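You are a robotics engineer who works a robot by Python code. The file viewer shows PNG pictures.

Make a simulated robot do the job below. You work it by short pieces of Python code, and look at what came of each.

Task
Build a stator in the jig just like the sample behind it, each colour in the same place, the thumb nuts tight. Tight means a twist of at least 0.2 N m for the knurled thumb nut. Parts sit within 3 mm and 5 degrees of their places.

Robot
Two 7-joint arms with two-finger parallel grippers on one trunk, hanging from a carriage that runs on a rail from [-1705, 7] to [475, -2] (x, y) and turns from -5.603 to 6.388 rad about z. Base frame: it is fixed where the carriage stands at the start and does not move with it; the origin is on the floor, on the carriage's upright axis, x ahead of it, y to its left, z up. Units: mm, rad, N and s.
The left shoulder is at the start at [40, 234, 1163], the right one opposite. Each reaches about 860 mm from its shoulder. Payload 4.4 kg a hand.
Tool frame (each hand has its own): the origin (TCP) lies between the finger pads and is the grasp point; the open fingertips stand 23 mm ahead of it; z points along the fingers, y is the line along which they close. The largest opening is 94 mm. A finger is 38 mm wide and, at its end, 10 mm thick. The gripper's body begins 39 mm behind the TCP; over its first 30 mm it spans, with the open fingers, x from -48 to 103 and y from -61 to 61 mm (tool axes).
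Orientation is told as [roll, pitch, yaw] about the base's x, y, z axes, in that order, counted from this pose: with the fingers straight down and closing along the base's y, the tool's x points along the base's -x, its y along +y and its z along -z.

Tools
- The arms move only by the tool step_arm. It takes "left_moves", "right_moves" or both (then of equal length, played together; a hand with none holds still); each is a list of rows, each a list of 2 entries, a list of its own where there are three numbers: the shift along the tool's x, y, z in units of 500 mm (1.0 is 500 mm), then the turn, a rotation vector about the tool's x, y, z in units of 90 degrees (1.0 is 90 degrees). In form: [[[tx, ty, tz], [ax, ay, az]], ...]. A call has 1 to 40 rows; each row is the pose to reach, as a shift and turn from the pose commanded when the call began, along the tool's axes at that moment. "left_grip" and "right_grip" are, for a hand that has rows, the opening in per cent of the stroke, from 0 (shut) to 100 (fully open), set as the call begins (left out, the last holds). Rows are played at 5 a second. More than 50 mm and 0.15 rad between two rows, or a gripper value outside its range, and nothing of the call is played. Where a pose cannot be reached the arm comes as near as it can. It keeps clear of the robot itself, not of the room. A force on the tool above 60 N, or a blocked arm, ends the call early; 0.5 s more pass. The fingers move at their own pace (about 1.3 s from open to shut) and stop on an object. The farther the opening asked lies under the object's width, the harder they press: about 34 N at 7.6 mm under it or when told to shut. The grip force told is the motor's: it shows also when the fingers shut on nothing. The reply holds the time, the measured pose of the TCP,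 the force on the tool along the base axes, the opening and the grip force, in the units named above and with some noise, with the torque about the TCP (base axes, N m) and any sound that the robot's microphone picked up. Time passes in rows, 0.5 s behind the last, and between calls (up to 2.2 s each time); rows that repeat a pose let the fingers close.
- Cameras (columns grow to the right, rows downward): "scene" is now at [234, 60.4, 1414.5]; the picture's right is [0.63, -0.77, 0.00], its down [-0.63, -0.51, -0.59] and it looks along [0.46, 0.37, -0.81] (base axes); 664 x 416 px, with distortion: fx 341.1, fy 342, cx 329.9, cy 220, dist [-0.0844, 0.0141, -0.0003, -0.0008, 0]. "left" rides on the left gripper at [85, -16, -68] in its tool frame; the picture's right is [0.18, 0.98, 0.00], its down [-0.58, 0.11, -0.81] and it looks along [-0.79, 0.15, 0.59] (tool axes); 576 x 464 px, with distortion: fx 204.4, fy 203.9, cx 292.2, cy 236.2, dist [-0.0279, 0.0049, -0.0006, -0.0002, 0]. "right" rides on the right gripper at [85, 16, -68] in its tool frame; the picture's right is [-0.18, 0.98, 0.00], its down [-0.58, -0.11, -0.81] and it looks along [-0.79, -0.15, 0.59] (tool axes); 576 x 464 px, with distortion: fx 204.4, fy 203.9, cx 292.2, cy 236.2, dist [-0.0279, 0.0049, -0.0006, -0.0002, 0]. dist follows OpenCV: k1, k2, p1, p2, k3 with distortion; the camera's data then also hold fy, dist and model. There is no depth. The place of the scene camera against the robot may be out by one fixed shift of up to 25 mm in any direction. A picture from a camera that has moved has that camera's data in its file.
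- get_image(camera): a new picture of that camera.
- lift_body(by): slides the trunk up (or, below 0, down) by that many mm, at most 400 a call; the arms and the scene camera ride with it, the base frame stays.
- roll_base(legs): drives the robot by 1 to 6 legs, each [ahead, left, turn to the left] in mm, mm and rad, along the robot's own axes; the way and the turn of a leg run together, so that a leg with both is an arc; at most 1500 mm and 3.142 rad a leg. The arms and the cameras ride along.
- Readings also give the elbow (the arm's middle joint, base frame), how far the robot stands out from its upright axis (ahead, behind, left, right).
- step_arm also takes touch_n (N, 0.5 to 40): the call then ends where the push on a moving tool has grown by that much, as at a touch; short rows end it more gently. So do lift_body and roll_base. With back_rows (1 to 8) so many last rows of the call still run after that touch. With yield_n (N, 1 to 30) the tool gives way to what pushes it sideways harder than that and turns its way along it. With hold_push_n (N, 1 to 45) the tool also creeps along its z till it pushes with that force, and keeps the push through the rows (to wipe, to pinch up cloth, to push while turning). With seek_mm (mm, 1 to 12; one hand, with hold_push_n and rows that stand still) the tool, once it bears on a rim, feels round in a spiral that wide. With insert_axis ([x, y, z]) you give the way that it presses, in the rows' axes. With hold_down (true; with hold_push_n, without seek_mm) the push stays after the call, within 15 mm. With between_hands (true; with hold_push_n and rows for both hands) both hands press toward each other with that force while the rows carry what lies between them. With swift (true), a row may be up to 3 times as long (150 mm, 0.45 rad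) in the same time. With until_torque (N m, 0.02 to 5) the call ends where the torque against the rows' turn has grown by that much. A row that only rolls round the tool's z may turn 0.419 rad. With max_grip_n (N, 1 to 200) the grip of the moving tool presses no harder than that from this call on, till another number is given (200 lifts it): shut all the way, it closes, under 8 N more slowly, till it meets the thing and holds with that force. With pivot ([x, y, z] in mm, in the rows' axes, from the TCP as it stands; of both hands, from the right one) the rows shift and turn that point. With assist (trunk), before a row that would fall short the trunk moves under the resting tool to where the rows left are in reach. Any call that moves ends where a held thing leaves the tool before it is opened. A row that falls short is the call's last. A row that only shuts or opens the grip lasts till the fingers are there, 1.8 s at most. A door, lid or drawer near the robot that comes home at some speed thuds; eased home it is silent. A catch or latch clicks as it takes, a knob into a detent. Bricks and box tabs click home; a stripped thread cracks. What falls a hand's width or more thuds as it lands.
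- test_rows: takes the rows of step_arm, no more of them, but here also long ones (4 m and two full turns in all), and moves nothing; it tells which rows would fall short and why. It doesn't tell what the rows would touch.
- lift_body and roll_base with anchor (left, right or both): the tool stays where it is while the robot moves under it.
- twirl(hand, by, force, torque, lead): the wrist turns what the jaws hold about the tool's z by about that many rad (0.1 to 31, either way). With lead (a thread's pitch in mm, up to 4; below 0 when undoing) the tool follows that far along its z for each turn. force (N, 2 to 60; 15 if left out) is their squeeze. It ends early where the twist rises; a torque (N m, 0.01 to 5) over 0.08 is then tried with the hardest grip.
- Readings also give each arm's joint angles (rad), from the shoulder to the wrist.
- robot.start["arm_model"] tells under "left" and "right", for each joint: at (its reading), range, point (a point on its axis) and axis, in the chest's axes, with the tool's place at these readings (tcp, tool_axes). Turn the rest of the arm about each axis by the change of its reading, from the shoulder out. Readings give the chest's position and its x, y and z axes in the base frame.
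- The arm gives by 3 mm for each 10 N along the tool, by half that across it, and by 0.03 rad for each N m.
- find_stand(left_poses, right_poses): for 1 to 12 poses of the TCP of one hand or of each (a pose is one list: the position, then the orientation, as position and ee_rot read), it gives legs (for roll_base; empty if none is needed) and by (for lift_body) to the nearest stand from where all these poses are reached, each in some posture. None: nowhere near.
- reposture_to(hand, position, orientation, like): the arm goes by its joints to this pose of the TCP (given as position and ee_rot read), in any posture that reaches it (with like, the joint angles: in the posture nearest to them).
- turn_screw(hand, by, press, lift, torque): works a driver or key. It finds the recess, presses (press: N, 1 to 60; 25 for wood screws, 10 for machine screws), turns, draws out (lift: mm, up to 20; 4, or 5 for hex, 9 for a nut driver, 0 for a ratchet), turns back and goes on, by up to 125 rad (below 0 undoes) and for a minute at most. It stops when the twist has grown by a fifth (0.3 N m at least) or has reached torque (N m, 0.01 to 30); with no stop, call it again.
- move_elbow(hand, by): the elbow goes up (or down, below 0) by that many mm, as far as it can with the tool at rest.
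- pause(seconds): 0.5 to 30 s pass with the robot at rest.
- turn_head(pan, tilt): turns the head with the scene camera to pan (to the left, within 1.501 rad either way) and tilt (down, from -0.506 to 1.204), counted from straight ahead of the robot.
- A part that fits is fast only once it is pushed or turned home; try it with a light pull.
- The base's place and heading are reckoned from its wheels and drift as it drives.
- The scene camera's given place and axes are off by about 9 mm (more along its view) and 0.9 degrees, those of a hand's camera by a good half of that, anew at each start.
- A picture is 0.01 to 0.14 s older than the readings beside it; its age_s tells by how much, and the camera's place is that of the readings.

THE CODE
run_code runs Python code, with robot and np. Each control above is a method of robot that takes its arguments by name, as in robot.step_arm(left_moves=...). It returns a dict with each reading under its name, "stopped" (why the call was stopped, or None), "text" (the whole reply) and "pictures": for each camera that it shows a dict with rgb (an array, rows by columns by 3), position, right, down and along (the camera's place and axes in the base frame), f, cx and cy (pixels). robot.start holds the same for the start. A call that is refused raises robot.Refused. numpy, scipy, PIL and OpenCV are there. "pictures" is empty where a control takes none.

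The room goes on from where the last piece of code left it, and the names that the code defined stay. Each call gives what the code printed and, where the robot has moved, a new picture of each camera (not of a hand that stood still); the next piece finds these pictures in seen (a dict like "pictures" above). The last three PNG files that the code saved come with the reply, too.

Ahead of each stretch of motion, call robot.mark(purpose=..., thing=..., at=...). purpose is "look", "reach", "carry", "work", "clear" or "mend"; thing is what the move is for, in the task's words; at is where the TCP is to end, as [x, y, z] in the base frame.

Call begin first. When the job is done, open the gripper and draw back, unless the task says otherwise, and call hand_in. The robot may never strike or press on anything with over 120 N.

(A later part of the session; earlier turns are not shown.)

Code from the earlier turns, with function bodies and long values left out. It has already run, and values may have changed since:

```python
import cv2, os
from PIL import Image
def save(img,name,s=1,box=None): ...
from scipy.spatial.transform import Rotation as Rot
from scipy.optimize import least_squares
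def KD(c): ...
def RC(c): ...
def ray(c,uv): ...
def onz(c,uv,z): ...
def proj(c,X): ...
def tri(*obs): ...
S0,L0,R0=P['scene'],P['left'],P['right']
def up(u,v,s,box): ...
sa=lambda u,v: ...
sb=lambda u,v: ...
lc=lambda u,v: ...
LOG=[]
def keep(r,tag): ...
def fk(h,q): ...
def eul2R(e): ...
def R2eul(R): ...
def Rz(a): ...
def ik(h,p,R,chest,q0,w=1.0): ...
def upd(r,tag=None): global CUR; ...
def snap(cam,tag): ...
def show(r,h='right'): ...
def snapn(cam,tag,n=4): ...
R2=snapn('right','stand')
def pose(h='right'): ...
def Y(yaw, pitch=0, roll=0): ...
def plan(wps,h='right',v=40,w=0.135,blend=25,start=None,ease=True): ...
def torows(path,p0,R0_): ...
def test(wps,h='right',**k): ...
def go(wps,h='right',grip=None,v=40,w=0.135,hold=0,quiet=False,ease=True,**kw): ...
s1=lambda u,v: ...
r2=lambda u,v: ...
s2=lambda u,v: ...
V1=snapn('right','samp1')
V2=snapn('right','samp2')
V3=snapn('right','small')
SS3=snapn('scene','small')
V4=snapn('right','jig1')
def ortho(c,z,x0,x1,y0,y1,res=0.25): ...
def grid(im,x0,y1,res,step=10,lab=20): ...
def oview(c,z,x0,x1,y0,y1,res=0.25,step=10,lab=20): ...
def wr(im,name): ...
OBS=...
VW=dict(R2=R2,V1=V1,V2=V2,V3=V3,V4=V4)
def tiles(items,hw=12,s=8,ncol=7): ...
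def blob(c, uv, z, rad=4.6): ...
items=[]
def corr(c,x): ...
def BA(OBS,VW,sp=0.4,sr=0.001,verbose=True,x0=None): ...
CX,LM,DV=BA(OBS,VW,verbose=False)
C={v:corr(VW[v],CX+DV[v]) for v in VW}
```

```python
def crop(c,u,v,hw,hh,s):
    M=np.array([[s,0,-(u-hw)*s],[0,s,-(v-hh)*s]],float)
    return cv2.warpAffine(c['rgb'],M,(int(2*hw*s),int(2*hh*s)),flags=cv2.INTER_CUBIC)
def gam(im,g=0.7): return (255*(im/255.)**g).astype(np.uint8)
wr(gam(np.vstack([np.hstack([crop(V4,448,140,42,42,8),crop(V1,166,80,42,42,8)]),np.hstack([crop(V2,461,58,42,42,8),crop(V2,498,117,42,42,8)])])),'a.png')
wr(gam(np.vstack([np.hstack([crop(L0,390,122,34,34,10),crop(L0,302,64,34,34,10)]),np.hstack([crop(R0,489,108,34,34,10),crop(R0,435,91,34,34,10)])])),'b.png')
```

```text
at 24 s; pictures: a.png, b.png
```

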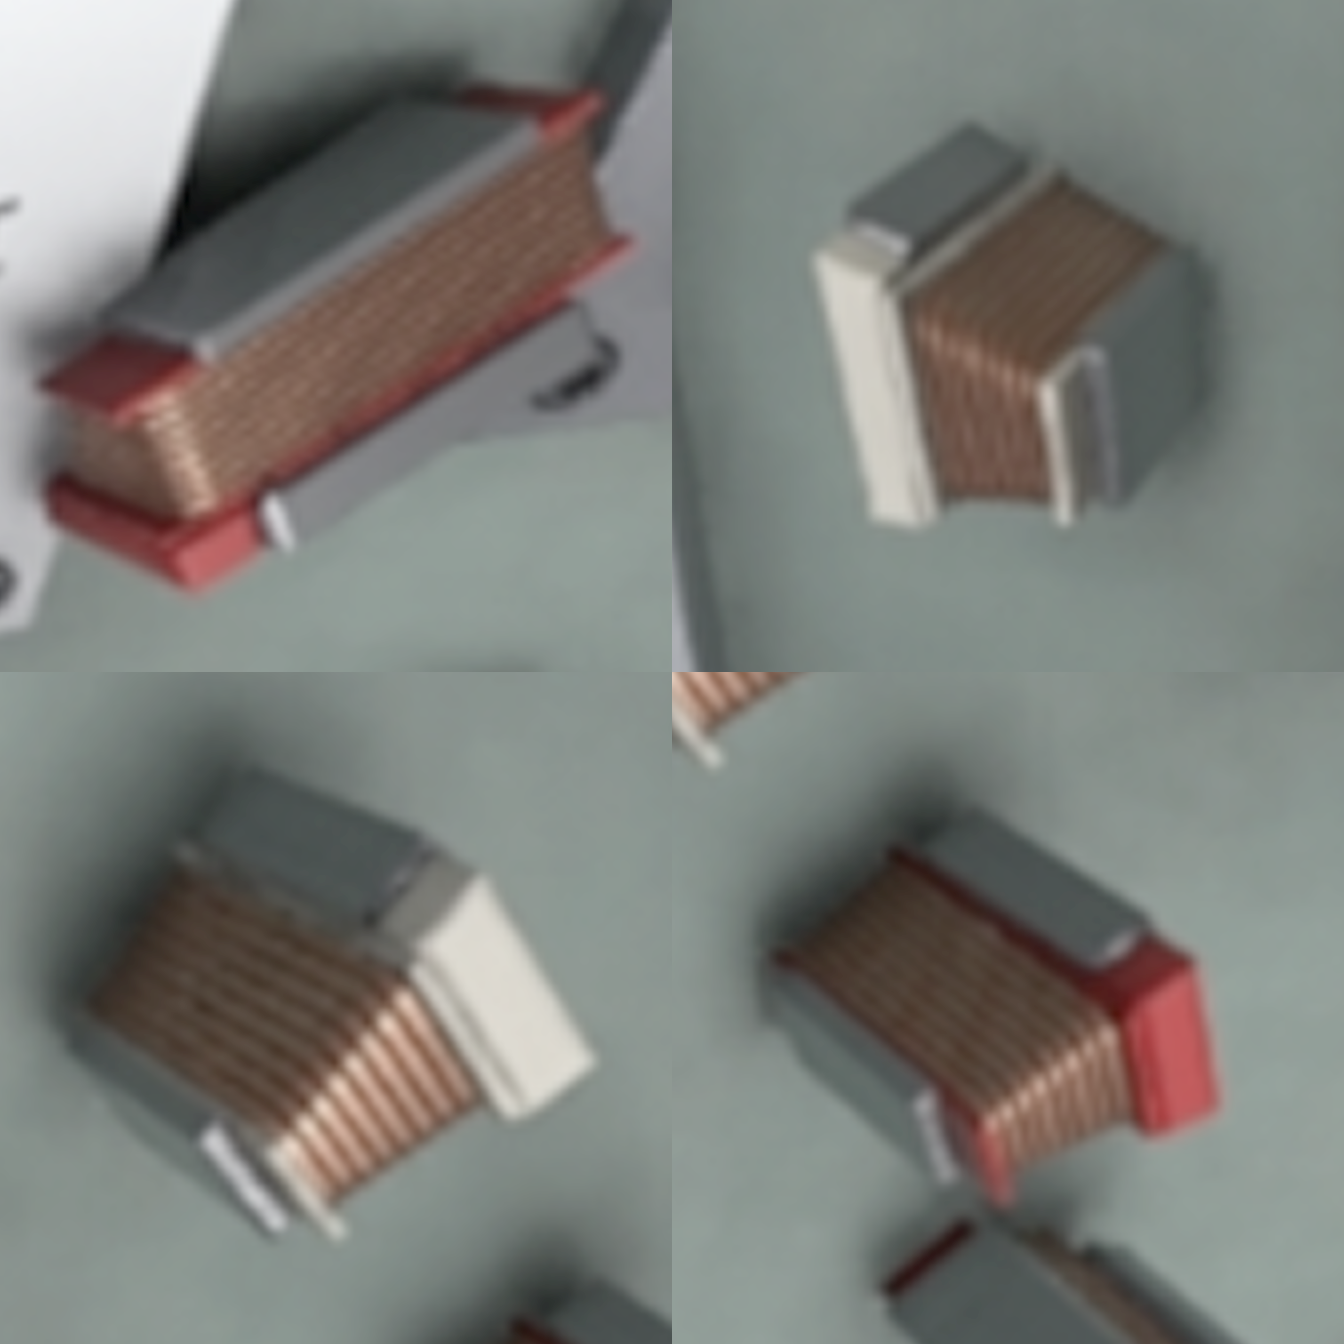

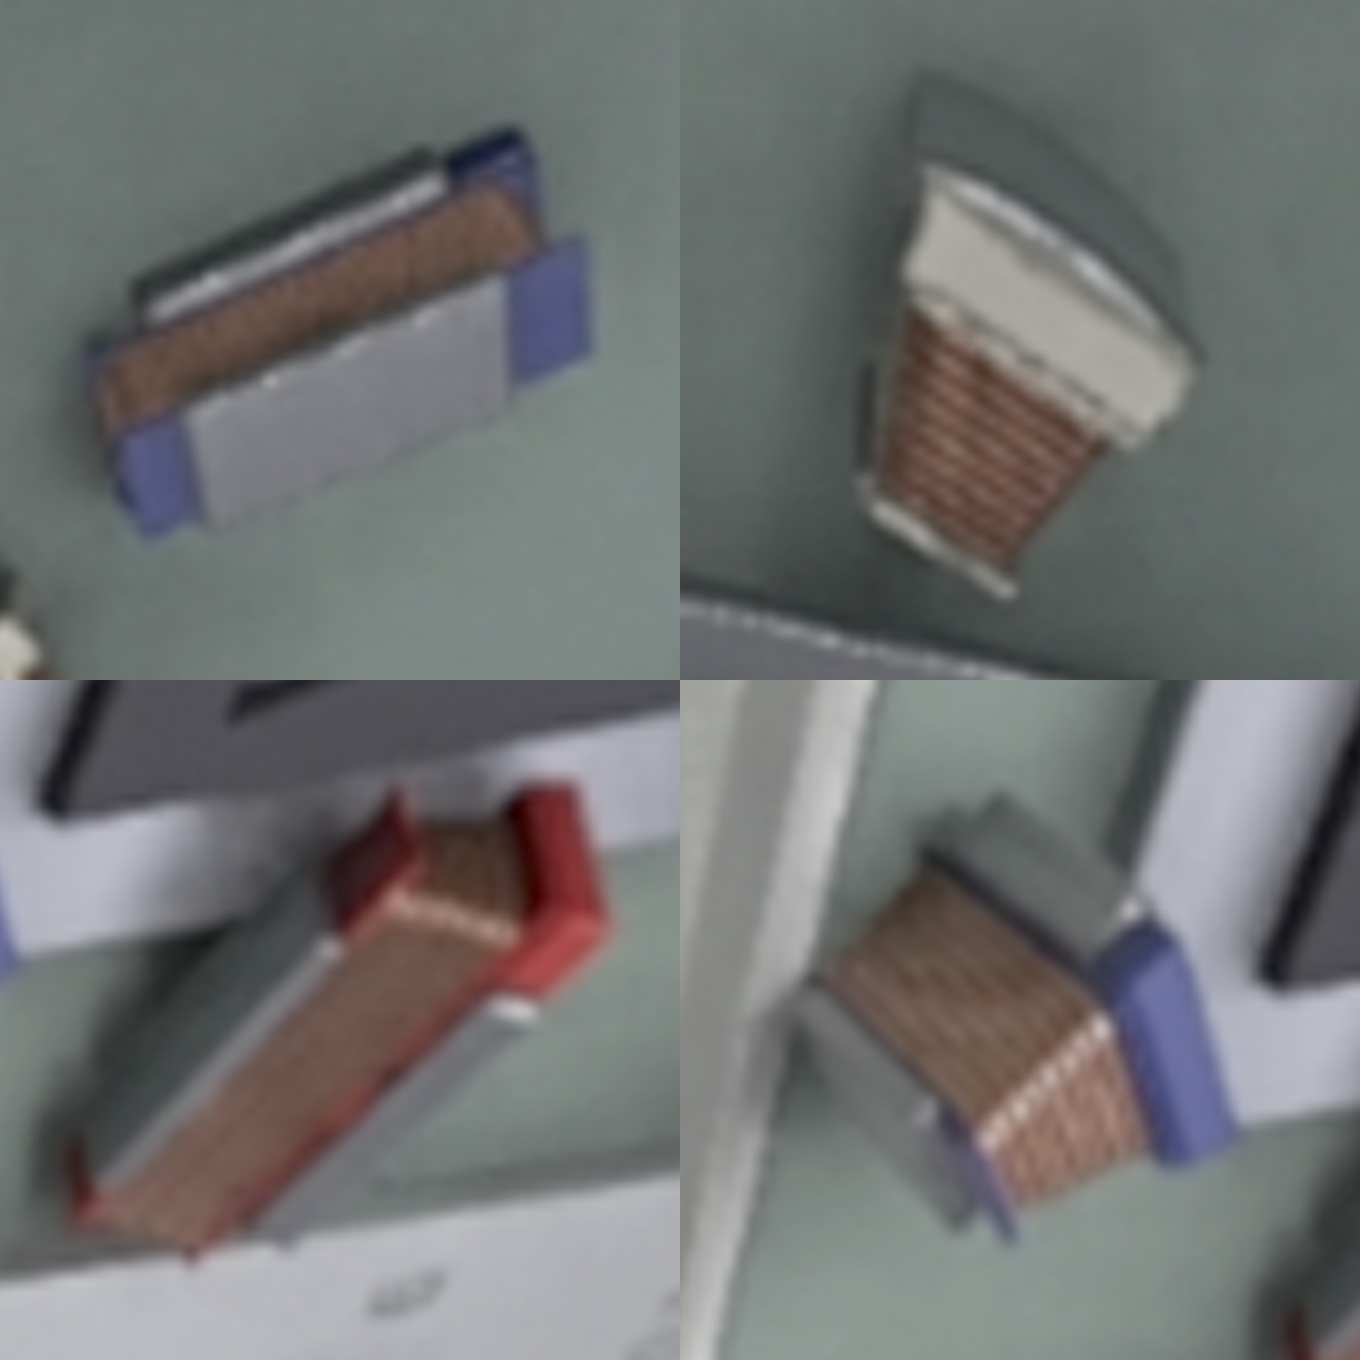

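```python
t1=lambda x,y:(124+(x-672)/8,38+y/8); t2=lambda x,y:(419+x/8,16+(y-672)/8)
# (name, side, view, pixel)
ob=[('bo',-1,'V1',t1(813,262)),('bo',1,'V1',t1(872,520)),('bi',-1,'V1',t1(893,290)),('bi',1,'V1',t1(935,522)),('fi',-1,'V1',t1(1055,378)),('fi',1,'V1',t1(1073,520)),
('st',-1,'V1',t1(1103,355)),('st',1,'V1',t1(1122,505)),('yt',-1,'V1',t1(848,215)),('yb',-1,'V1',t1(972,122)),('fo',-1,'V1',t1(1043,163)),('sb',-1,'V1',t1(1192,250)),
('bo',1,'V2',t2(485,875)),('bo',-1,'V2',t2(597,1062)),('bi',1,'V2',t2(412,965)),('bi',-1,'V2',t2(515,1120)),('fi',1,'V2',t2(270,1157)),('fi',-1,'V2',t2(336,1240)),
('st',1,'V2',t2(203,1138)),('st',-1,'V2',t2(275,1232)),('yt',1,'V2',t2(432,838)),('yb',1,'V2',t2(245,765)),('fo',1,'V2',t2(178,846)),('sb',1,'V2',t2(68,1040))]
def mp(x):
    H,hc,hf=x[4:7]
    return dict(bo=(x[7],x[8],H),bi=(x[9],x[10],H),fi=(38.0,x[11],H),st=(x[12],x[13],hc),sb=(x[12],x[13],hf),yt=(x[14],x[15],hc),yb=(x[14],x[15],hf),fo=(x[16],x[17],0))
def f(x):
    m=mp(x); r=[]
    for n,s,v,uv in ob:
        p=np.array(m[n])*[1,s,1]-[47,0,0]; r.append(proj(C[v],Rz(x[2])@p+[x[0],x[1],x[3]])-uv)
    return np.concatenate(r)
s=least_squares(f,[724,546,-np.pi/2,852,56,46,6,62,15,55,14,8,35,9,62,16,56,13]); print(s.x[:2],np.degrees(s.x[2]),s.x[3]); print({k:np.round(v,1) for k,v in mp(s.x).items()}); print(s.fun.reshape(-1,2).T)
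```

```text
[724.59 569.33] -82.57811318716429 851.1414285561309
{'bo': array([62.4, 14. , 54.1]), 'bi': array([54.9, 12.6, 54.1]), 'fi': array([38. ,  7.9, 54.1]), 'st': array([35.9,  8.8, 43.5]), 'sb': array([35.9,  8.8,  3.5]), 'yt': array([63.1, 15.3, 43.5]), 'yb': array([63.1, 15.3,  3.5]), 'fo': array([55.5, 12.9,  0. ])}
[[-0.07 -0.09 -0.72 -0.22 -0.5  -0.31 -0.51 -0.66 -0.66  0.17  0.53  0.52 -0.26 -0.25 -0.33 -0.28 -0.34 -0.2  -0.15  0.1  -0.5   0.29  0.55 -0.57]
 [-0.59 -0.4   0.33  0.13  0.8   0.47 -0.43 -0.31 -0.19  0.31 -0.41  0.26  0.15 -0.32  0.01  0.14 -0.28  0.18  0.11 -0.06 -0.12  0.32  0.13  0.25]]
at 24 s; pictures: none, as the robot has not moved
```

```python
import time
from scipy.ndimage import gaussian_filter
def prism(poly,h0,h1,ids=None):
    poly=np.array(poly,float); c=poly.mean(0); N=[];D=[]
    for i in range(len(poly)):
        a,b=poly[i],poly[(i+1)%len(poly)]; n=np.array([b[1]-a[1],a[0]-b[0]]); n/=np.linalg.norm(n)
        if n@(a-c)<0:n=-n
        N.append([n[0],n[1],0]);D.append(n@a)
    N+=[[0,0,1],[0,0,-1]];D+=[h1,-h0]
    V=np.r_[np.c_[poly,np.full(len(poly),h0)],np.c_[poly,np.full(len(poly),h1)]]
    return dict(N=np.array(N,float),D=np.array(D),V=V,n=len(poly))
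def trap(r0,w0,r1,w1): return [(r0-47,-w0),(r1-47,-w1),(r1-47,w1),(r0-47,w0)]
SH=dict(H=56,hc=46,hf=6,ro=62.4,wo=14,rb=54.9,wb=12.7,wi=8,rs=35.7,ws=8.8,Ry=64.8,ay=13.7,cw0=7,cw1=11.5,ct=54,tf=1.2)
def segmodel(p=None):
    p=p or SH; a=np.radians(np.linspace(-p['ay'],p['ay'],5)); r2_=p['rb']+p['tf']
    yoke=[(r2_-47,-r2_*np.tan(a[-1]))]+[(p['Ry']*np.cos(x)-47,p['Ry']*np.sin(x)) for x in a]+[(r2_-47,r2_*np.tan(a[-1]))]
    return [prism(yoke,p['hf'],p['hc']),prism(trap(p['rs'],p['ws'],38,p['ws']+.3),p['hf'],p['hc']),prism(trap(38+p['tf'],p['cw0'],p['rb'],p['cw1']),0.2,p['ct']),
            prism(trap(38,p['wi'],38+p['tf'],p['wi']+.25),0,p['H']),prism(trap(p['rb'],p['wb'],r2_,p['wb']+.25),0,p['H']),prism(trap(r2_,p['wb']+.25,p['ro'],p['wo']),p['hc'],p['H'])]
def cast(o,d,objs):
    best=np.full(len(d),1e9,np.float32); fid=np.zeros(len(d),np.int32); k=1
    for parts,p,R in objs:
        ol=(o-p)@R; dl=(d@R).astype(np.float32)
        for q in parts:
            den=dl@q['N'].T.astype(np.float32); num=(q['D']-q['N']@ol).astype(np.float32)
            with np.errstate(divide='ignore',invalid='ignore'): t=num/den
            tin=np.where(den<0,t,-1e9); tout=np.where(den>0,t,1e9).min(1); j=tin.argmax(1); ti=tin.max(1)
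            hit=(ti<tout)&(ti>0)&(ti<best); best[hit]=ti[hit]; fid[hit]=k+j[hit]; k+=len(q['D'])
    return fid,best
class View:
    def __init__(s,c,objs,pad=5,ss=3,mask=None,sig=0.65,bg=7,box=None):
        s.c=c; V=np.vstack([q['V']@R.T+p for parts,p,R in objs for q in parts]); uv=proj(c,V); H,W=c['rgb'].shape[:2]
        s.u0,s.v0=np.maximum(np.floor(uv.min(0)-pad).astype(int),0); s.u1,s.v1=np.minimum(np.ceil(uv.max(0)+pad).astype(int),[W,H])
        if box is not None: s.u0,s.v0,s.u1,s.v1=box
        s.w=s.u1-s.u0; s.h=s.v1-s.v0; s.ss=ss; s.sig=sig
        U,Vv=np.meshgrid(s.u0-.5+(np.arange(s.w*ss)+.5)/ss,s.v0-.5+(np.arange(s.h*ss)+.5)/ss)
        rs=np.random.RandomState(0); U=U+(rs.rand(*U.shape)-.5)/ss; Vv=Vv+(rs.rand(*U.shape)-.5)/ss
        s.d=ray(c,np.c_[U.ravel(),Vv.ravel()]); s.o=np.array(c['position'],float)
        s.I=np.sqrt(c['rgb'][s.v0:s.v1,s.u0:s.u1].astype(np.float32)*128).reshape(-1,3)
        s.pix=((np.arange(s.h*ss)//ss)[:,None]*s.w+(np.arange(s.w*ss)//ss)[None]).ravel()
        yy,xx=np.mgrid[:s.h,:s.w]; gx=np.linspace(0,s.w-1,max(int(s.w/bg),1)+1); gy=np.linspace(0,s.h-1,max(int(s.h/bg),1)+1)
        s.B=np.array([(np.clip(1-abs(xx-a)/(gx[1]-gx[0]),0,1)*np.clip(1-abs(yy-b)/(gy[1]-gy[0]),0,1)).ravel() for a in gx for b in gy],np.float32).T
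        s.m=np.ones(s.h*s.w,np.float32) if mask is None else mask[s.v0:s.v1,s.u0:s.u1].ravel().astype(np.float32)
        s.xy=np.c_[xx.ravel()-s.w/2,yy.ravel()-s.h/2].astype(np.float32)/20
    def cover(s,objs,ids=None):
        fid,_=cast(s.o,s.d,objs); n=sum(len(q['D']) for parts,_,_ in objs for q in parts)+1
        A=np.bincount(s.pix*n+fid,minlength=s.h*s.w*n).reshape(s.h,s.w,n).astype(np.float32)/s.ss**2
        if ids is None: ids=np.r_[0,1+np.nonzero(A.sum((0,1))[1:]>0.3)[0]]
        A=A[:,:,ids]; A=A/np.maximum(A.sum(2,keepdims=True),1e-3)
        return gaussian_filter(A,(s.sig,s.sig,0),mode='nearest').reshape(s.h*s.w,-1),ids
    def design(s,A): return np.c_[A[:,1:],A[:,:1]*s.B]
    def solve(s,objs):
        A,s.ids=s.cover(objs); X=s.design(A); w=s.m*(A[:,0]<0.99999)+s.m*0.3*(A[:,0]>=0.99999); w0=w.copy()
        for it in range(2):
            Xw=X*w[:,None]; G=Xw.T@X+0.02*np.eye(X.shape[1]); mu=s.I.mean(0)
            s.co=np.linalg.solve(G,Xw.T@(s.I-mu))+mu; res=X@s.co-s.I; e=np.linalg.norm(res,axis=1); w=w0/(1+(e/14)**2)
        s.X=X; s.wt=w; s.res=res; s.cost=float((w0*np.log1p((e/14)**2)).sum()/w0.sum()); s.G=G
        return res
    def jac(s,op,om):
        J=(s.design(s.cover(op,s.ids)[0])-s.design(s.cover(om,s.ids)[0]))@s.co
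        J=J-s.X@np.linalg.solve(s.G,(s.X*s.wt[:,None]).T@J)
        return J
def fitv(views,fn,x0,step,iters=8,prior=None,verbose=False):
    x=np.array(x0,float); step=np.array(step,float); x0=x.copy()
    for it in range(iters):
        Hs=np.eye(len(x))*1e-3; g=np.zeros(len(x))
        for vi,v in enumerate(views):
            res=v.solve(fn(x,vi)); sw=np.sqrt(v.wt)[:,None]/14
            J=np.array([(v.jac(fn(x+step*e,vi),fn(x-step*e,vi))*sw).ravel()/2 for e in np.eye(len(x))]).T
            Hs+=J.T@J; g+=J.T@(res*sw).ravel()
        if prior is not None:
            k=(step/np.array(prior))**2; Hs+=np.diag(k); g+=k*(x-x0)/step
        dx=np.clip(-1.5*np.linalg.solve(Hs,g),-3,3); x+=dx*step
        if verbose: print(it,np.round(x,2),[round(v.cost,3) for v in views])
        if np.abs(dx).max()<0.08: break
    return x,np.sqrt(np.diag(np.linalg.inv(Hs)))*step
def overlay(c,objs,s=8,pad=8,g=0.7,box=None):
    V=np.vstack([q['V']@R.T+p for parts,p,R in objs for q in parts]); uv=proj(c,V); lo=np.floor(uv.min(0)-pad); hi=np.ceil(uv.max(0)+pad)
    if box is not None: lo,hi=np.array(box[:2],float),np.array(box[2:],float)
    im=gam(crop(c,*(lo+hi)/2,*(hi-lo)/2,s),g); o=np.array(c['position'],float)
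    for parts,p,R in objs:
        for q in parts:
            n=q['n']; W=q['V']@R.T+p; E=[(i,(i+1)%n) for i in range(n)]+[(n+i,n+(i+1)%n) for i in range(n)]+[(i,n+i) for i in range(n) if n<9]
            pts=np.vstack([np.linspace(W[a],W[b],max(int(np.linalg.norm(W[a]-W[b])*1.2),2)) for a,b in E]); d=pts-o; L=np.linalg.norm(d,axis=1)
            _,t=cast(o,d/L[:,None],objs)
            for u in (proj(c,pts[t>L-0.4])-lo)*s if (t>L-0.4).any() else []: cv2.circle(im,(int(round(u[0])),int(round(u[1]))),1,(0,255,0),-1)
    return im
def hcat(ims):
    H=max(i.shape[0] for i in ims); return np.hstack([np.pad(i,((0,H-i.shape[0]),(0,4),(0,0))) for i in ims])
def vcat(ims):
    W=max(i.shape[1] for i in ims); return np.vstack([np.pad(i,((0,4),(0,W-i.shape[1]),(0,0))) for i in ims])
t0=time.time()
keys=list(SH); x0=np.r_[724.6,569.3,np.radians(-82.6),848.8,[SH[k] for k in keys],0,0]
def fn(x,vi): return [(segmodel(dict(zip(keys,x[4:-2]))),np.array([x[0]+x[-2]*(vi-.5),x[1]+x[-1]*(vi-.5),x[3]]),Rz(x[2]))]
vs=[View(C[v],fn(x0,0)) for v in('V1','V2')]
x,sd=fitv(vs,fn,x0,np.r_[.4,.4,.02,.4,[.4]*len(keys),.4,.4],iters=10,prior=np.r_[5,5,.2,3,[1.]*len(keys),.3,.3])
print(time.time()-t0,x[:4],x[-2:],{k:(round(a,1),round(b,1)) for k,a,b in zip(keys,x[4:],sd[4:])})
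wr(hcat([overlay(C[v],fn(x,i),10) for i,v in enumerate(('V1','V2'))]),'a.png')
```

```text
61.50438737869263 [724.35 569.74  -1.44 850.16] [-0.26 -0.14] {'H': (np.float64(54.7), np.float64(0.3)), 'hc': (np.float64(44.4), np.float64(0.3)), 'hf': (np.float64(5.4), np.float64(0.5)), 'ro': (np.float64(62.8), np.float64(0.1)), 'wo': (np.float64(14.6), np.float64(0.1)), 'rb': (np.float64(54.9), np.float64(0.1)), 'wb': (np.float64(12.8), np.float64(0.1)), 'wi': (np.float64(7.7), np.float64(0.1)), 'rs': (np.float64(35.9), np.float64(0.1)), 'ws': (np.float64(9.5), np.float64(0.1)), 'Ry': (np.float64(65.5), np.float64(0.1)), 'ay': (np.float64(13.9), np.float64(0.2)), 'cw0': (np.float64(7.0), np.float64(0.2)), 'cw1': (np.float64(10.9), np.float64(0.1)), 'ct': (np.float64(52.0), np.float64(0.3)), 'tf': (np.float64(2.0), np.float64(0.1))}
at 24 s; pictures: a.png
```

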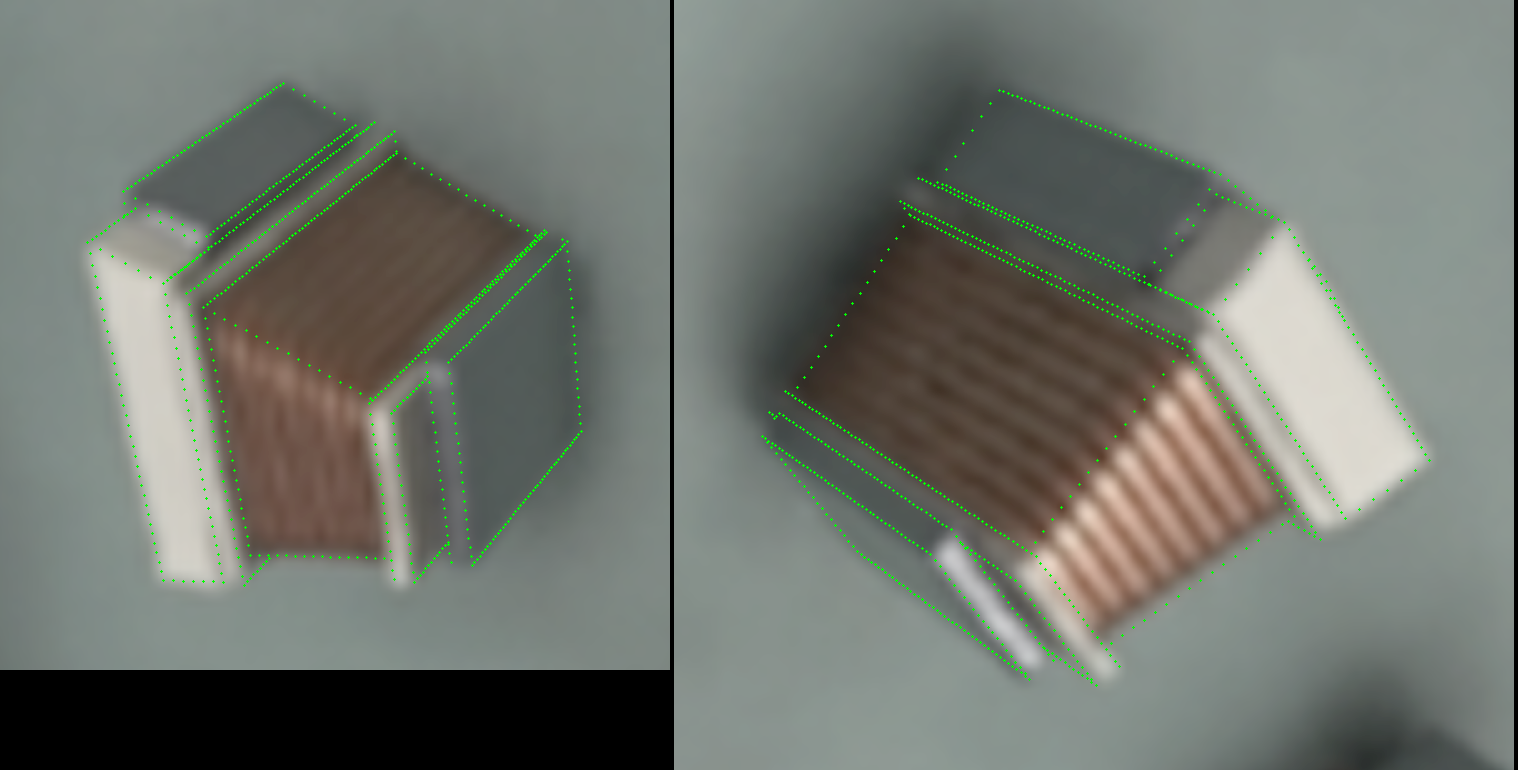

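```python
print(os.cpu_count())
try:
    from threadpoolctl import threadpool_limits; threadpool_limits(1); print('tp')
except Exception as e: print(e)
SH.update(H=55.5,hc=45.5,hf=5.5,ro=62.6,wo=14.4,rb=54.8,wb=12.7,wi=7.8,rs=35.9,ws=9.2,Ry=65.2,ay=13.9,cw0=7,cw1=10.9,ct=52,tf=1.6)
SEG=segmodel()
LMs=dict(LM); LMs['JFL']=LM['JBL']-[0,199.5,0]; LMs['JFR']=LM['JBR']-[0,199.5,0]
def calscene(c,guess,names):
    x=guess
    for it in range(2):
        cc=corr(c,x); ob={n:blob(cc,proj(cc,LMs[n]),LMs[n][2])[0] for n in names}
        s=least_squares(lambda x:np.r_[np.concatenate([(proj(corr(c,x),LMs[n])-ob[n])/0.2 for n in ob]),x[:3]/20,x[3:]/0.02],x); x=s.x
    print(x[:3],np.degrees(x[3:]),np.round(s.fun[:-6]*.2,2)); return x
rough=dict(JBL=s2(814,342),JFL=s2(1044,678),JFR=s2(1378,453),SFL=s2(658,67),JBR=(392.6,181.5),GBL=(388,150),NFL=(387.5,126.5))
s=least_squares(lambda x:np.r_[np.concatenate([(proj(corr(SS3,x),LMs[n])-rough[n]) for n in rough]),x[:3]/20,x[3:]/0.02],np.zeros(6)); print(s.fun)
SX=calscene(SS3,s.x,['JBL','JBR','JFL','JFR','SFL','SFR','SBL','GBL','NFL','NBL','NFR'])
CS=corr(SS3,SX)
wr(oview(CS,862,220,860,220,640,0.45,20,40),'a.png')
wr(oview(CS,904,220,860,220,640,0.45,20,40),'b.png')
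```

```text
2
No module named 'threadpoolctl'
[ 0.2   0.18  0.12  0.15 -0.15  0.33 -0.03 -0.15 -0.2  -0.94 -0.19  0.29  0.2   0.13 -0.28  0.29 -0.46 -0.03 -0.36  0.16]
[ 0.43 13.11 -9.47] [ 0.55 -0.88  0.33] [-0.06  0.16 -0.13 -0.03  0.04 -0.02 -0.01 -0.18 -0.01  0.08  0.04 -0.02 -0.06 -0.1  -0.13  0.05 -0.02 -0.02  0.36  0.    0.    0.06]
at 24 s; pictures: a.png, b.png
```

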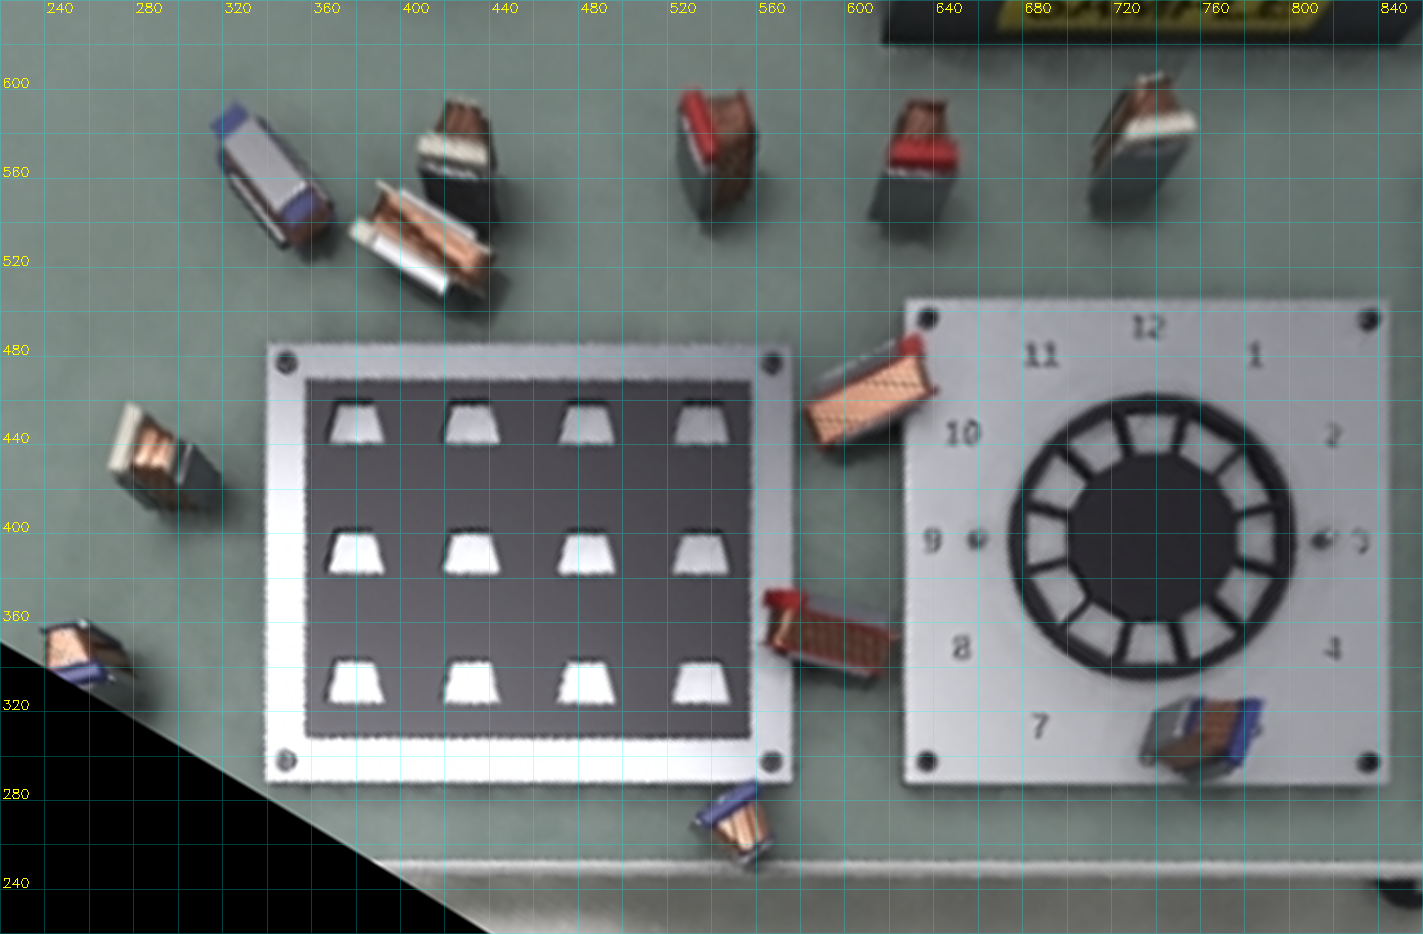

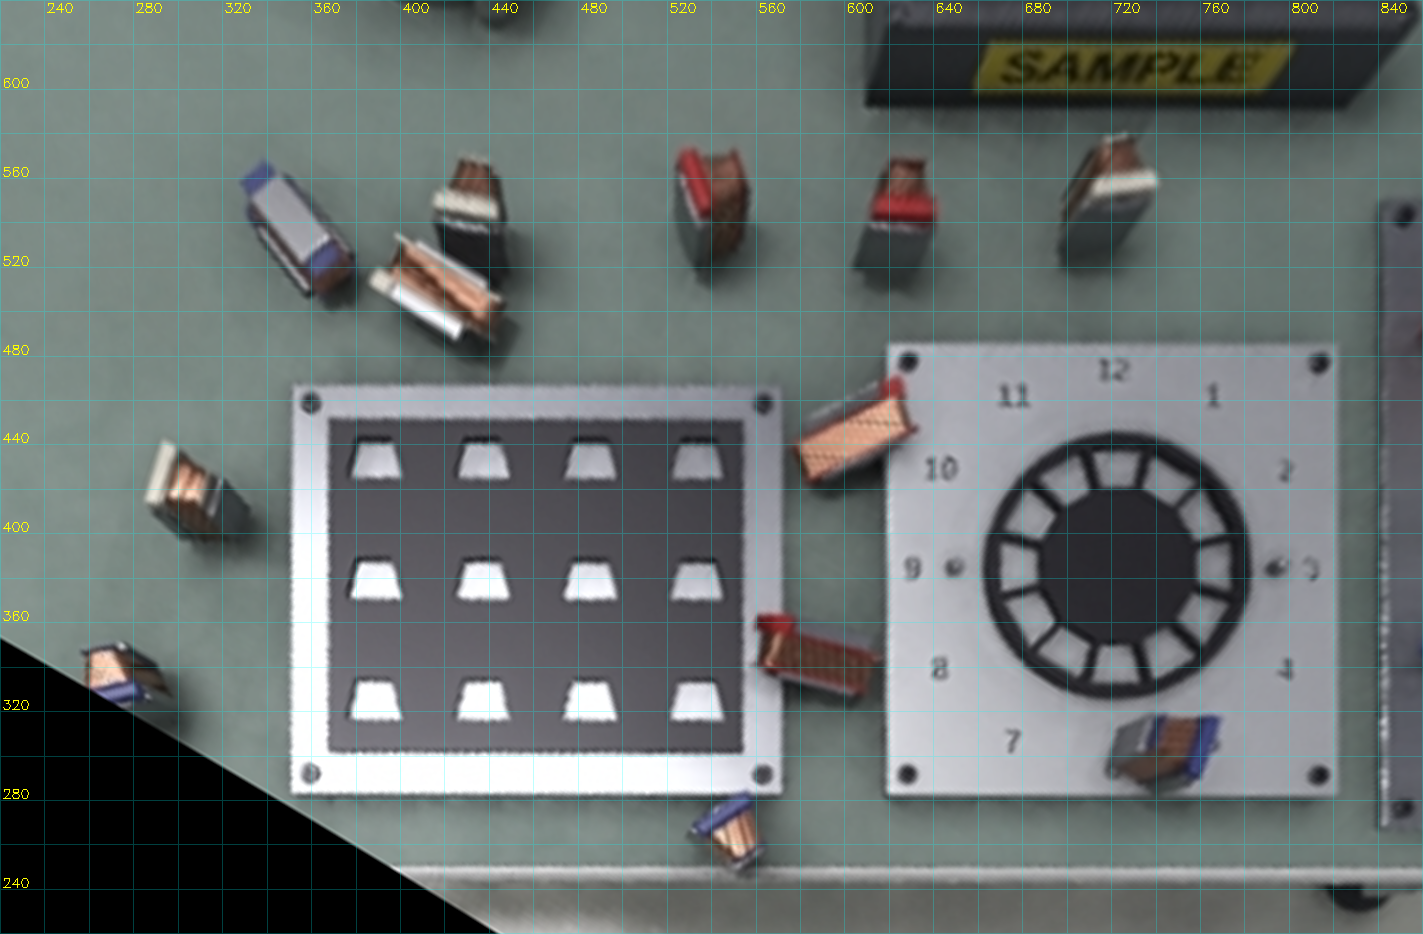

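```python
def toolcam(h,cx):
    k=[e for e in LOG if e['cam']==h and e['tag'] in('jig1','stand')][-1]; c=corr(k['pic'],cx)
    p=np.array(k['r'][h+'_position']);R=eul2R(k['r'][h+'_ee_rot'])
    d=dict(c); d['position']=R.T@(c['position']-p); d['right'],d['down'],d['along']=(R.T@RC(c)).T; return d
TC=toolcam('right',CX); print(TC['position'],RC(TC).T, toolcam('right',np.zeros(6))['position'])
def planeview(c,o,a,b,ar,br,res=0.1):
    A,B=np.meshgrid(np.arange(*ar,res),np.arange(br[1],br[0],-res)); Pw=np.array(o)+A.ravel()[:,None]*a+B.ravel()[:,None]*b
    uv=proj(c,Pw).astype(np.float32)
    return grid(gam(cv2.remap(c['rgb'],uv[:,0].reshape(A.shape),uv[:,1].reshape(A.shape),cv2.INTER_CUBIC),0.55),ar[0],br[1],res,5,10)
T3=dict(TC); T3['rgb']=V3['rgb']
ex,ey,ez=np.eye(3)
wr(hcat([planeview(T3,[0,s*47,0],ex,ez,(-32,32),(-35,35)) for s in(-1,1)]),'a.png')
wr(hcat([gam(crop(V3,195,250,60,70,6),.55),gam(crop(V3,410,235,60,80,6),.55)]),'b.png')
```

```text
[ 89.24  18.6  -67.25] [[-0.19  0.98 -0.01]
 [-0.58 -0.11 -0.8 ]
 [-0.79 -0.15  0.59]] [ 84.62  16.17 -67.31]
at 24 s; pictures: a.png, b.png
```

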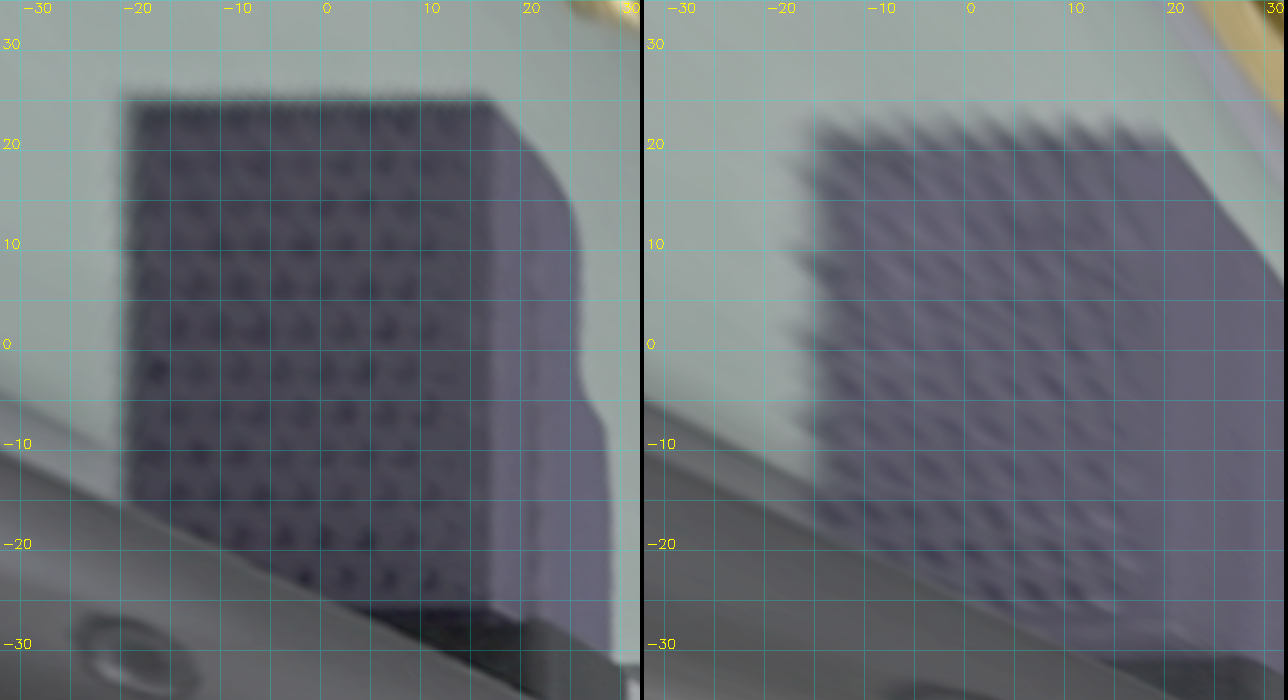

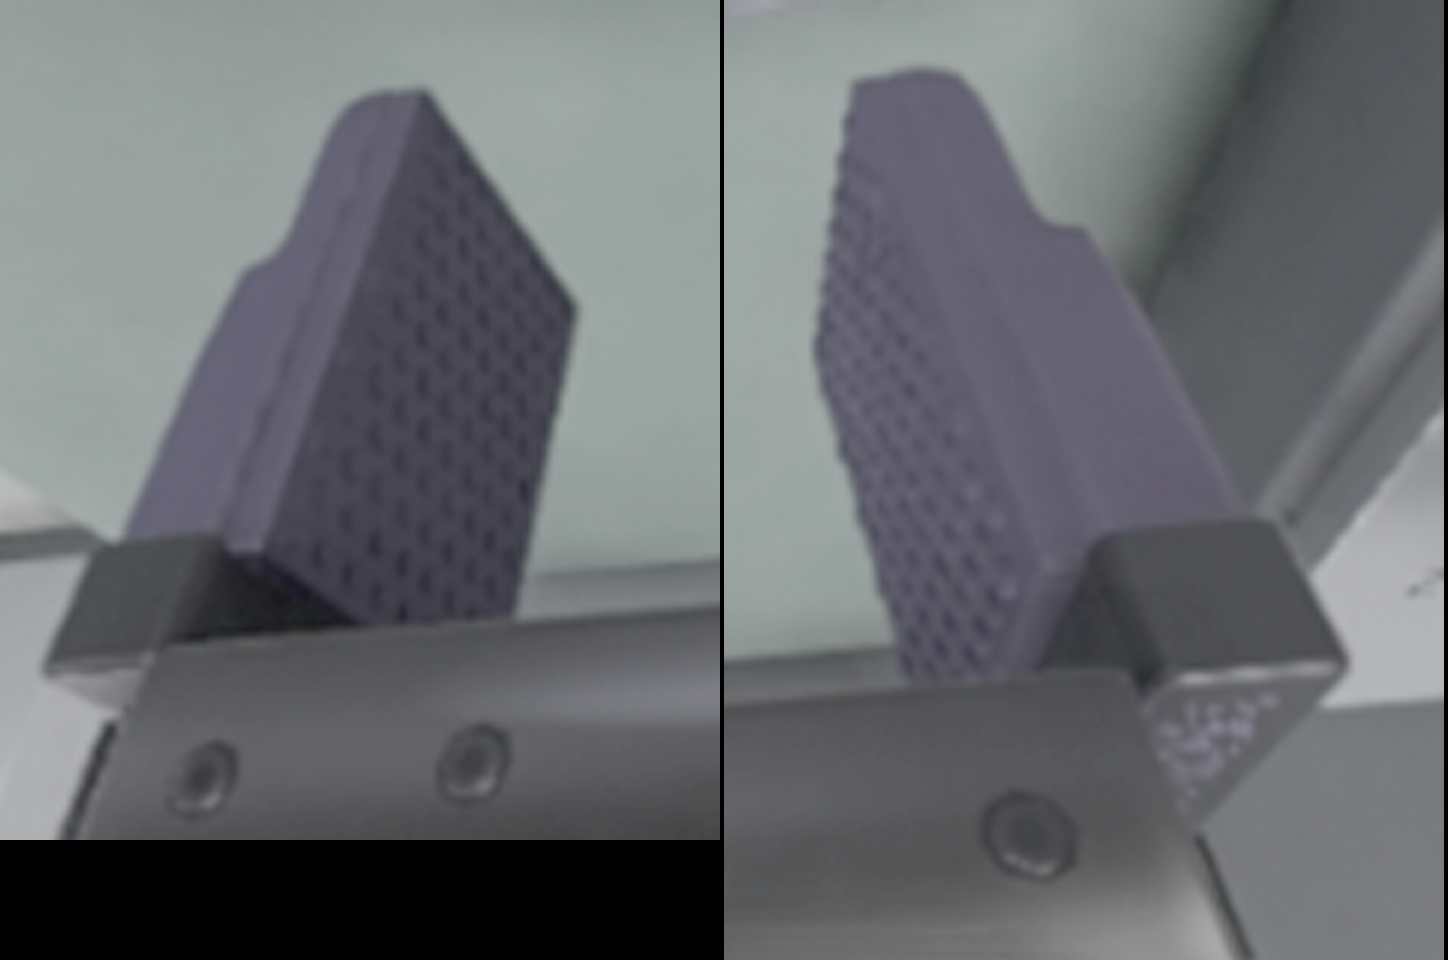

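```python
for e in LOG:
    if e['cam']=='right' and 'right_position' in e['r']:
        p=np.array(e['r']['right_position']);R=eul2R(e['r']['right_ee_rot']); print(e['tag'],R.T@(e['pic']['position']-p),np.degrees(Rot.from_matrix((R.T@RC(e['pic'])).T@RC(toolcam('right',np.zeros(6)))).as_rotvec()))
def objS(x,y,phi,z): return (SEG,np.array([x,y,z],float),Rz(np.radians(phi)))
SP=dict(B1=[269,338,-80,848.6],W1=[302,425,160,848.6],W3=[432,559,-97,848.6],R1=[543,562,200,848.6],R2=[628,557,-90,848.6],W4=[724.4,569.7,-82.5,848.6],B3=[551,268,125,848.6],B4=[747,306,-10,860.4])
t0=time.time(); ims=[]
for n,g in SP.items():
    fn=lambda x,vi:[objS(*x,g[3])]
    v=View(CS,fn(g[:3],0),pad=3); x,sd=fitv([v],fn,g[:3],[.8,.8,3],iters=8,prior=[3,3,10]); print(n,x,sd,round(v.cost,2)); SP[n]=list(x)+[g[3]]
    ims.append(overlay(CS,fn(x,0),9,4))
print(time.time()-t0); wr(vcat([hcat(ims[:4]),hcat(ims[4:])]),'a.png')
```

```text
start [ 85.83  16.4  -66.89] [-0.08  0.05 -0.04]
stand [ 86.97  14.25 -68.  ] [-0.08 -0.02  0.  ]
samp1 [ 84.47  15.6  -67.95] [-0.12  0.19 -0.06]
samp2 [ 84.94  15.3  -68.16] [-0.18 -0.02 -0.06]
small [ 86.08  15.5  -67.09] [-0.22 -0.03 -0.03]
jig1 [ 84.62  16.17 -67.31] [ 0. -0.  0.]
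B1 [264.79 339.49 -75.96] [0.11 0.11 0.59] 0.45
W1 [303.99 423.55 162.97] [0.09 0.12 0.47] 0.31
W3 [ 431.67  560.22 -100.8 ] [0.15 0.1  0.56] 0.39
R1 [545.24 563.6  199.75] [0.17 0.23 0.81] 0.14
R2 [627.94 559.99 -93.63] [0.2  0.14 0.69] 0.17
W4 [724.63 569.54 -82.87] [0.23 0.18 0.67] 0.16
B3 [552.08 264.23 122.17] [0.18 0.15 0.83] 0.67
B4 [744.8  306.89 -18.53] [0.16 0.16 0.66] 0.32
4.282156944274902
at 24 s; pictures: a.png
```

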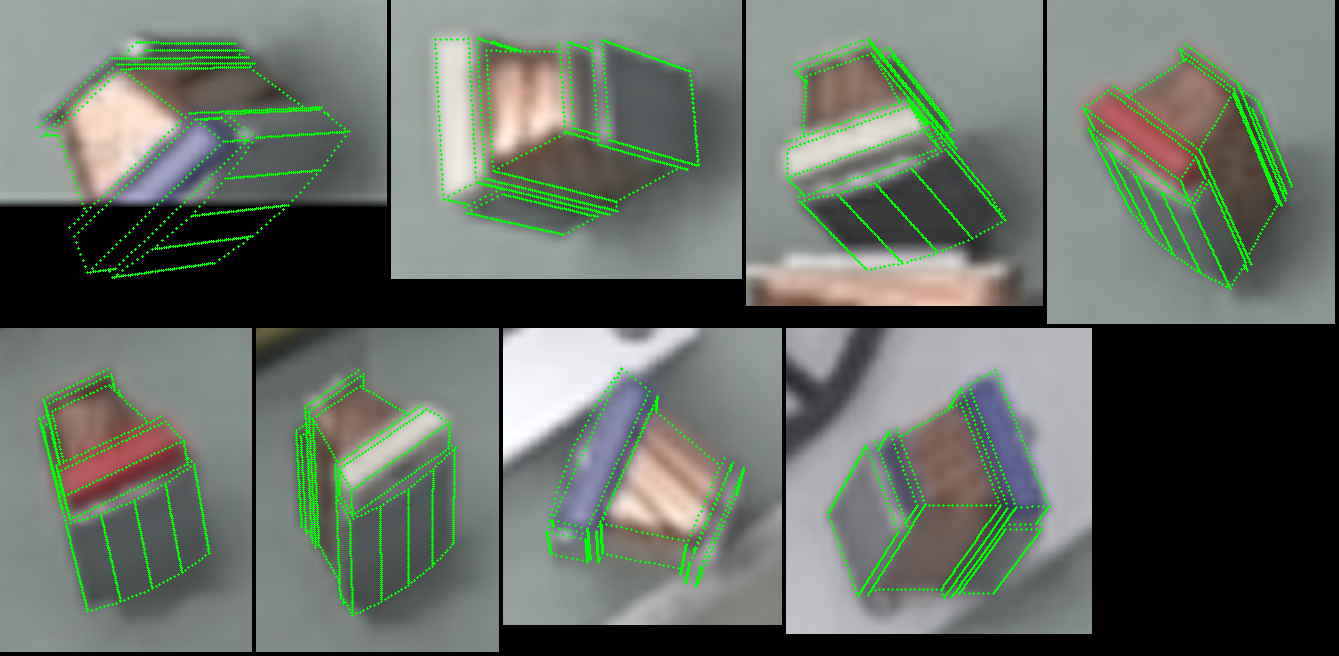

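```python
def grasp_of(p,R,s,off=9.0,depth=8.0):
    # s=+1: camera on the segment's counter-clockwise side
    er,et,eh=R.T; x=s*et; z=-eh; y=np.cross(z,x)
    return p+er*3.3+x*off+eh*(55.5-depth+23),np.c_[x,y,z]
def yawof(R): return np.degrees(np.arctan2(-R[1,0],-R[0,0]))
_,p,R=objS(*SP['B4']); gp,gR=grasp_of(p,R,-1); print(gp,yawof(gR))
robot.mark(purpose='reach',thing='blue segment on the jig plate',at=list(gp))
r=go([(gp+[0,0,32],gR)],grip=44)
print(r['pictures'].keys())
for k,c in r['pictures'].items(): print(k,c['position'],c['age_s'])
for i in range(4): 
    c=robot.get_image(camera='right')['pictures']['right']; print(np.array(c['position']).tolist(),np.array(c['along']).tolist(),c['age_s'])
V5=snapn('right','B4pre'); print(pose()[1].T@(V5['position']-pose()[0]))
```

```text
[745.07 297.3  930.9 ] 71.47416882074866
t 25.0 stop None p [745.1, 298.3, 965.3] rot [0.002, -0.003, 1.244] F [0.0, 0.0, -0.3] T [0.01, -0.03, 0.02] open 44.4 0.0 q [1.147, 1.199, -1.539, 2.487, 1.183, -1.473, 1.616]
   ["right joints allow a turn about the tool's z of: [1.396, -4.712]"]
dict_keys([])
[702.2, 222.2, 1030.3] [0.3957, 0.7045, -0.5892] 0.031
[702.2, 222.2, 1030.3] [0.3957, 0.7045, -0.5892] 0.031
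[702.2, 222.2, 1030.3] [0.3957, 0.7045, -0.5892] 0.031
[702.2, 222.2, 1030.3] [0.3957, 0.7045, -0.5892] 0.031
[ 85.65  16.33 -65.22]
at 25 s; pictures: scene, right
```

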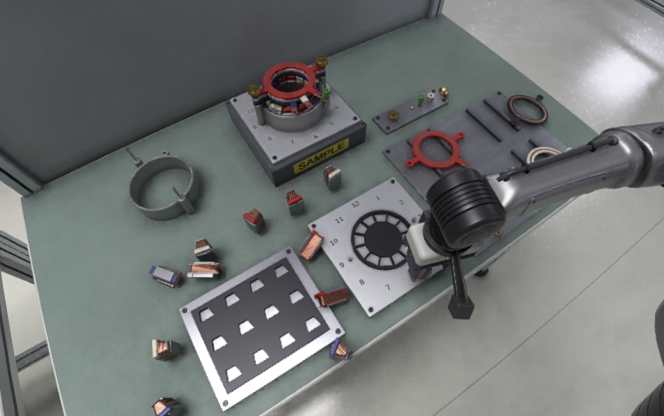

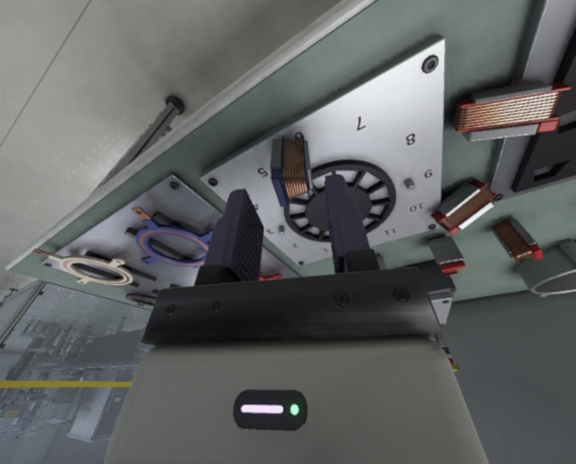

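```python
def nomcam(h):
    s=1 if h=='right' else -1
    al=np.array([-0.793,-0.1485*s,0.591]); al/=np.linalg.norm(al); ri=np.array([-0.1841*s,0.9829,0]); ri-=al*(ri@al); ri/=np.linalg.norm(ri)
    return np.array([85,16.*s,-68]),np.c_[ri,np.cross(al,ri),al]
def tcp_of(c,h='right'):
    t,Rn=nomcam(h); R=RC(c)@Rn.T; return np.array(c['position'])-R@t,R
def pose(h='right'): return tcp_of(robot.get_image(camera=h)['pictures'][h],h)
print(pose()[0],np.degrees(R2eul(pose()[1])))
def addobs(name,c,names):
    VW[name]=c; cc=corr(c,CX); OBS[name]={}; it=[]
    for n in names:
        uv0=proj(cc,LMs[n]); uv,rad=blob(cc,uv0,LMs[n][2]); OBS[name][n]=uv; print(n,np.round(uv-uv0,2),round(rad,1),end=' | '); it.append((c,uv,n))
    print(); return it
it=addobs('V5',V5,['JFL','JFR','JBL','JBR'])
CX,LM,DV=BA(OBS,VW,sp=0.3); LMs.update(LM)
C={v:corr(VW[v],CX+DV[v]) for v in VW}
def fingers(p,R,op):
    out=[]
    for s in(-1,1):
        a=s*op/2
        parts=[prism([(-19,a),(19,a),(19,a+s*10),(-19,a+s*10)],-27,23),prism([(-19,a+s*10),(19,a+s*10),(19,a+s*14),(-19,a+s*14)],-27,0)]
        out.append((parts,p,R))
    return out
def fingermask(c,op,h='right',grow=2):
    # 0 where the fingers and the gripper's body are
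    p,R=tcp_of(c['raw'] if 'raw' in c else c,h); m=np.ones(c['rgb'].shape[:2],np.uint8)
    for parts,_,_ in fingers(p,R,op):
        for q in parts: cv2.fillConvexPoly(m,cv2.convexHull(proj(c,q['V']@R.T+p).round().astype(np.int32)),0)
    m[268:]=0
    return cv2.erode(m,np.ones((2*grow+1,2*grow+1),np.uint8)) if grow else m
def cal(c,h='right'):
    d=corr(c,CX if h=='right' else CXL); d['raw']=c; return d
c=cal(V5); g=SP['B4']; fn=lambda x,vi:[objS(*x)]
v=View(c,fn(g,0),pad=4,mask=fingermask(c,44.4)); x,sd=fitv([v],fn,g,[.4,.4,1.5,.4],iters=8,prior=[2,2,5,.5]); print(x,sd,v.cost)
wr(overlay(c,fn(x,0)+fingers(*tcp_of(V5),44.4),8,box=(190,115,385,285)),'a.png')
```

```text
[744.7  297.7  962.49] [-0.   -0.13 71.27]
JFL [ 0.63 -0.87] 5.0 | JFR [ 0.3 -1.4] 5.0 | JBL [-0.44 -0.67] 5.2 | JBR [-0.36 -0.85] 5.0 | 
cost 12.622161155372288 dof 24
cam [ 1.69 -3.47 -4.49] [0.1  0.09 0.4 ] sd [0.48 4.06 2.99] [0.16 0.06 0.07] zsd [5.16 5.03 5.12 5.05]
{'GBL': [882.1, 571.7, 854.2], 'GBR': [1250.4, 570.3, 854.2], 'JBL': [637.3, 497.3, 860.2], 'JBR': [837.0, 496.9, 860.2], 'JFL': [636.6, 297.8, 860.2], 'JFR': [835.5, 296.8, 860.2], 'NBL': [922.9, 665.7, 858.5], 'NBR': [1101.4, 664.8, 858.5], 'NFL': [922.5, 626.3, 858.5], 'NFR': [1100.8, 625.9, 858.5], 'SBL': [638.8, 847.1, 920.5], 'SBR': [838.8, 846.6, 920.5], 'SFL': [638.2, 647.6, 920.5], 'SFR': [837.7, 646.7, 920.5]}
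R2 [ 0.09 -0.04  0.03] [0.01 0.05 0.01]
V1 [-0.09 -0.09 -0.1 ] [ 0.02 -0.01 -0.  ]
V2 [ 0.07 -0.26  0.02] [ 0.03 -0.03 -0.02]
V3 [-0.15  0.12  0.14] [-0.01 -0.04  0.02]
V4 [-0.05  0.08 -0.04] [-0.01 -0.01 -0.01]
V5 [ 0.13  0.18 -0.07] [-0.04  0.03  0.  ]
[744.07 307.68 -18.05 860.11] [0.06 0.1  0.17 0.13] 0.46496891612217023
at 25 s; pictures: a.png
```

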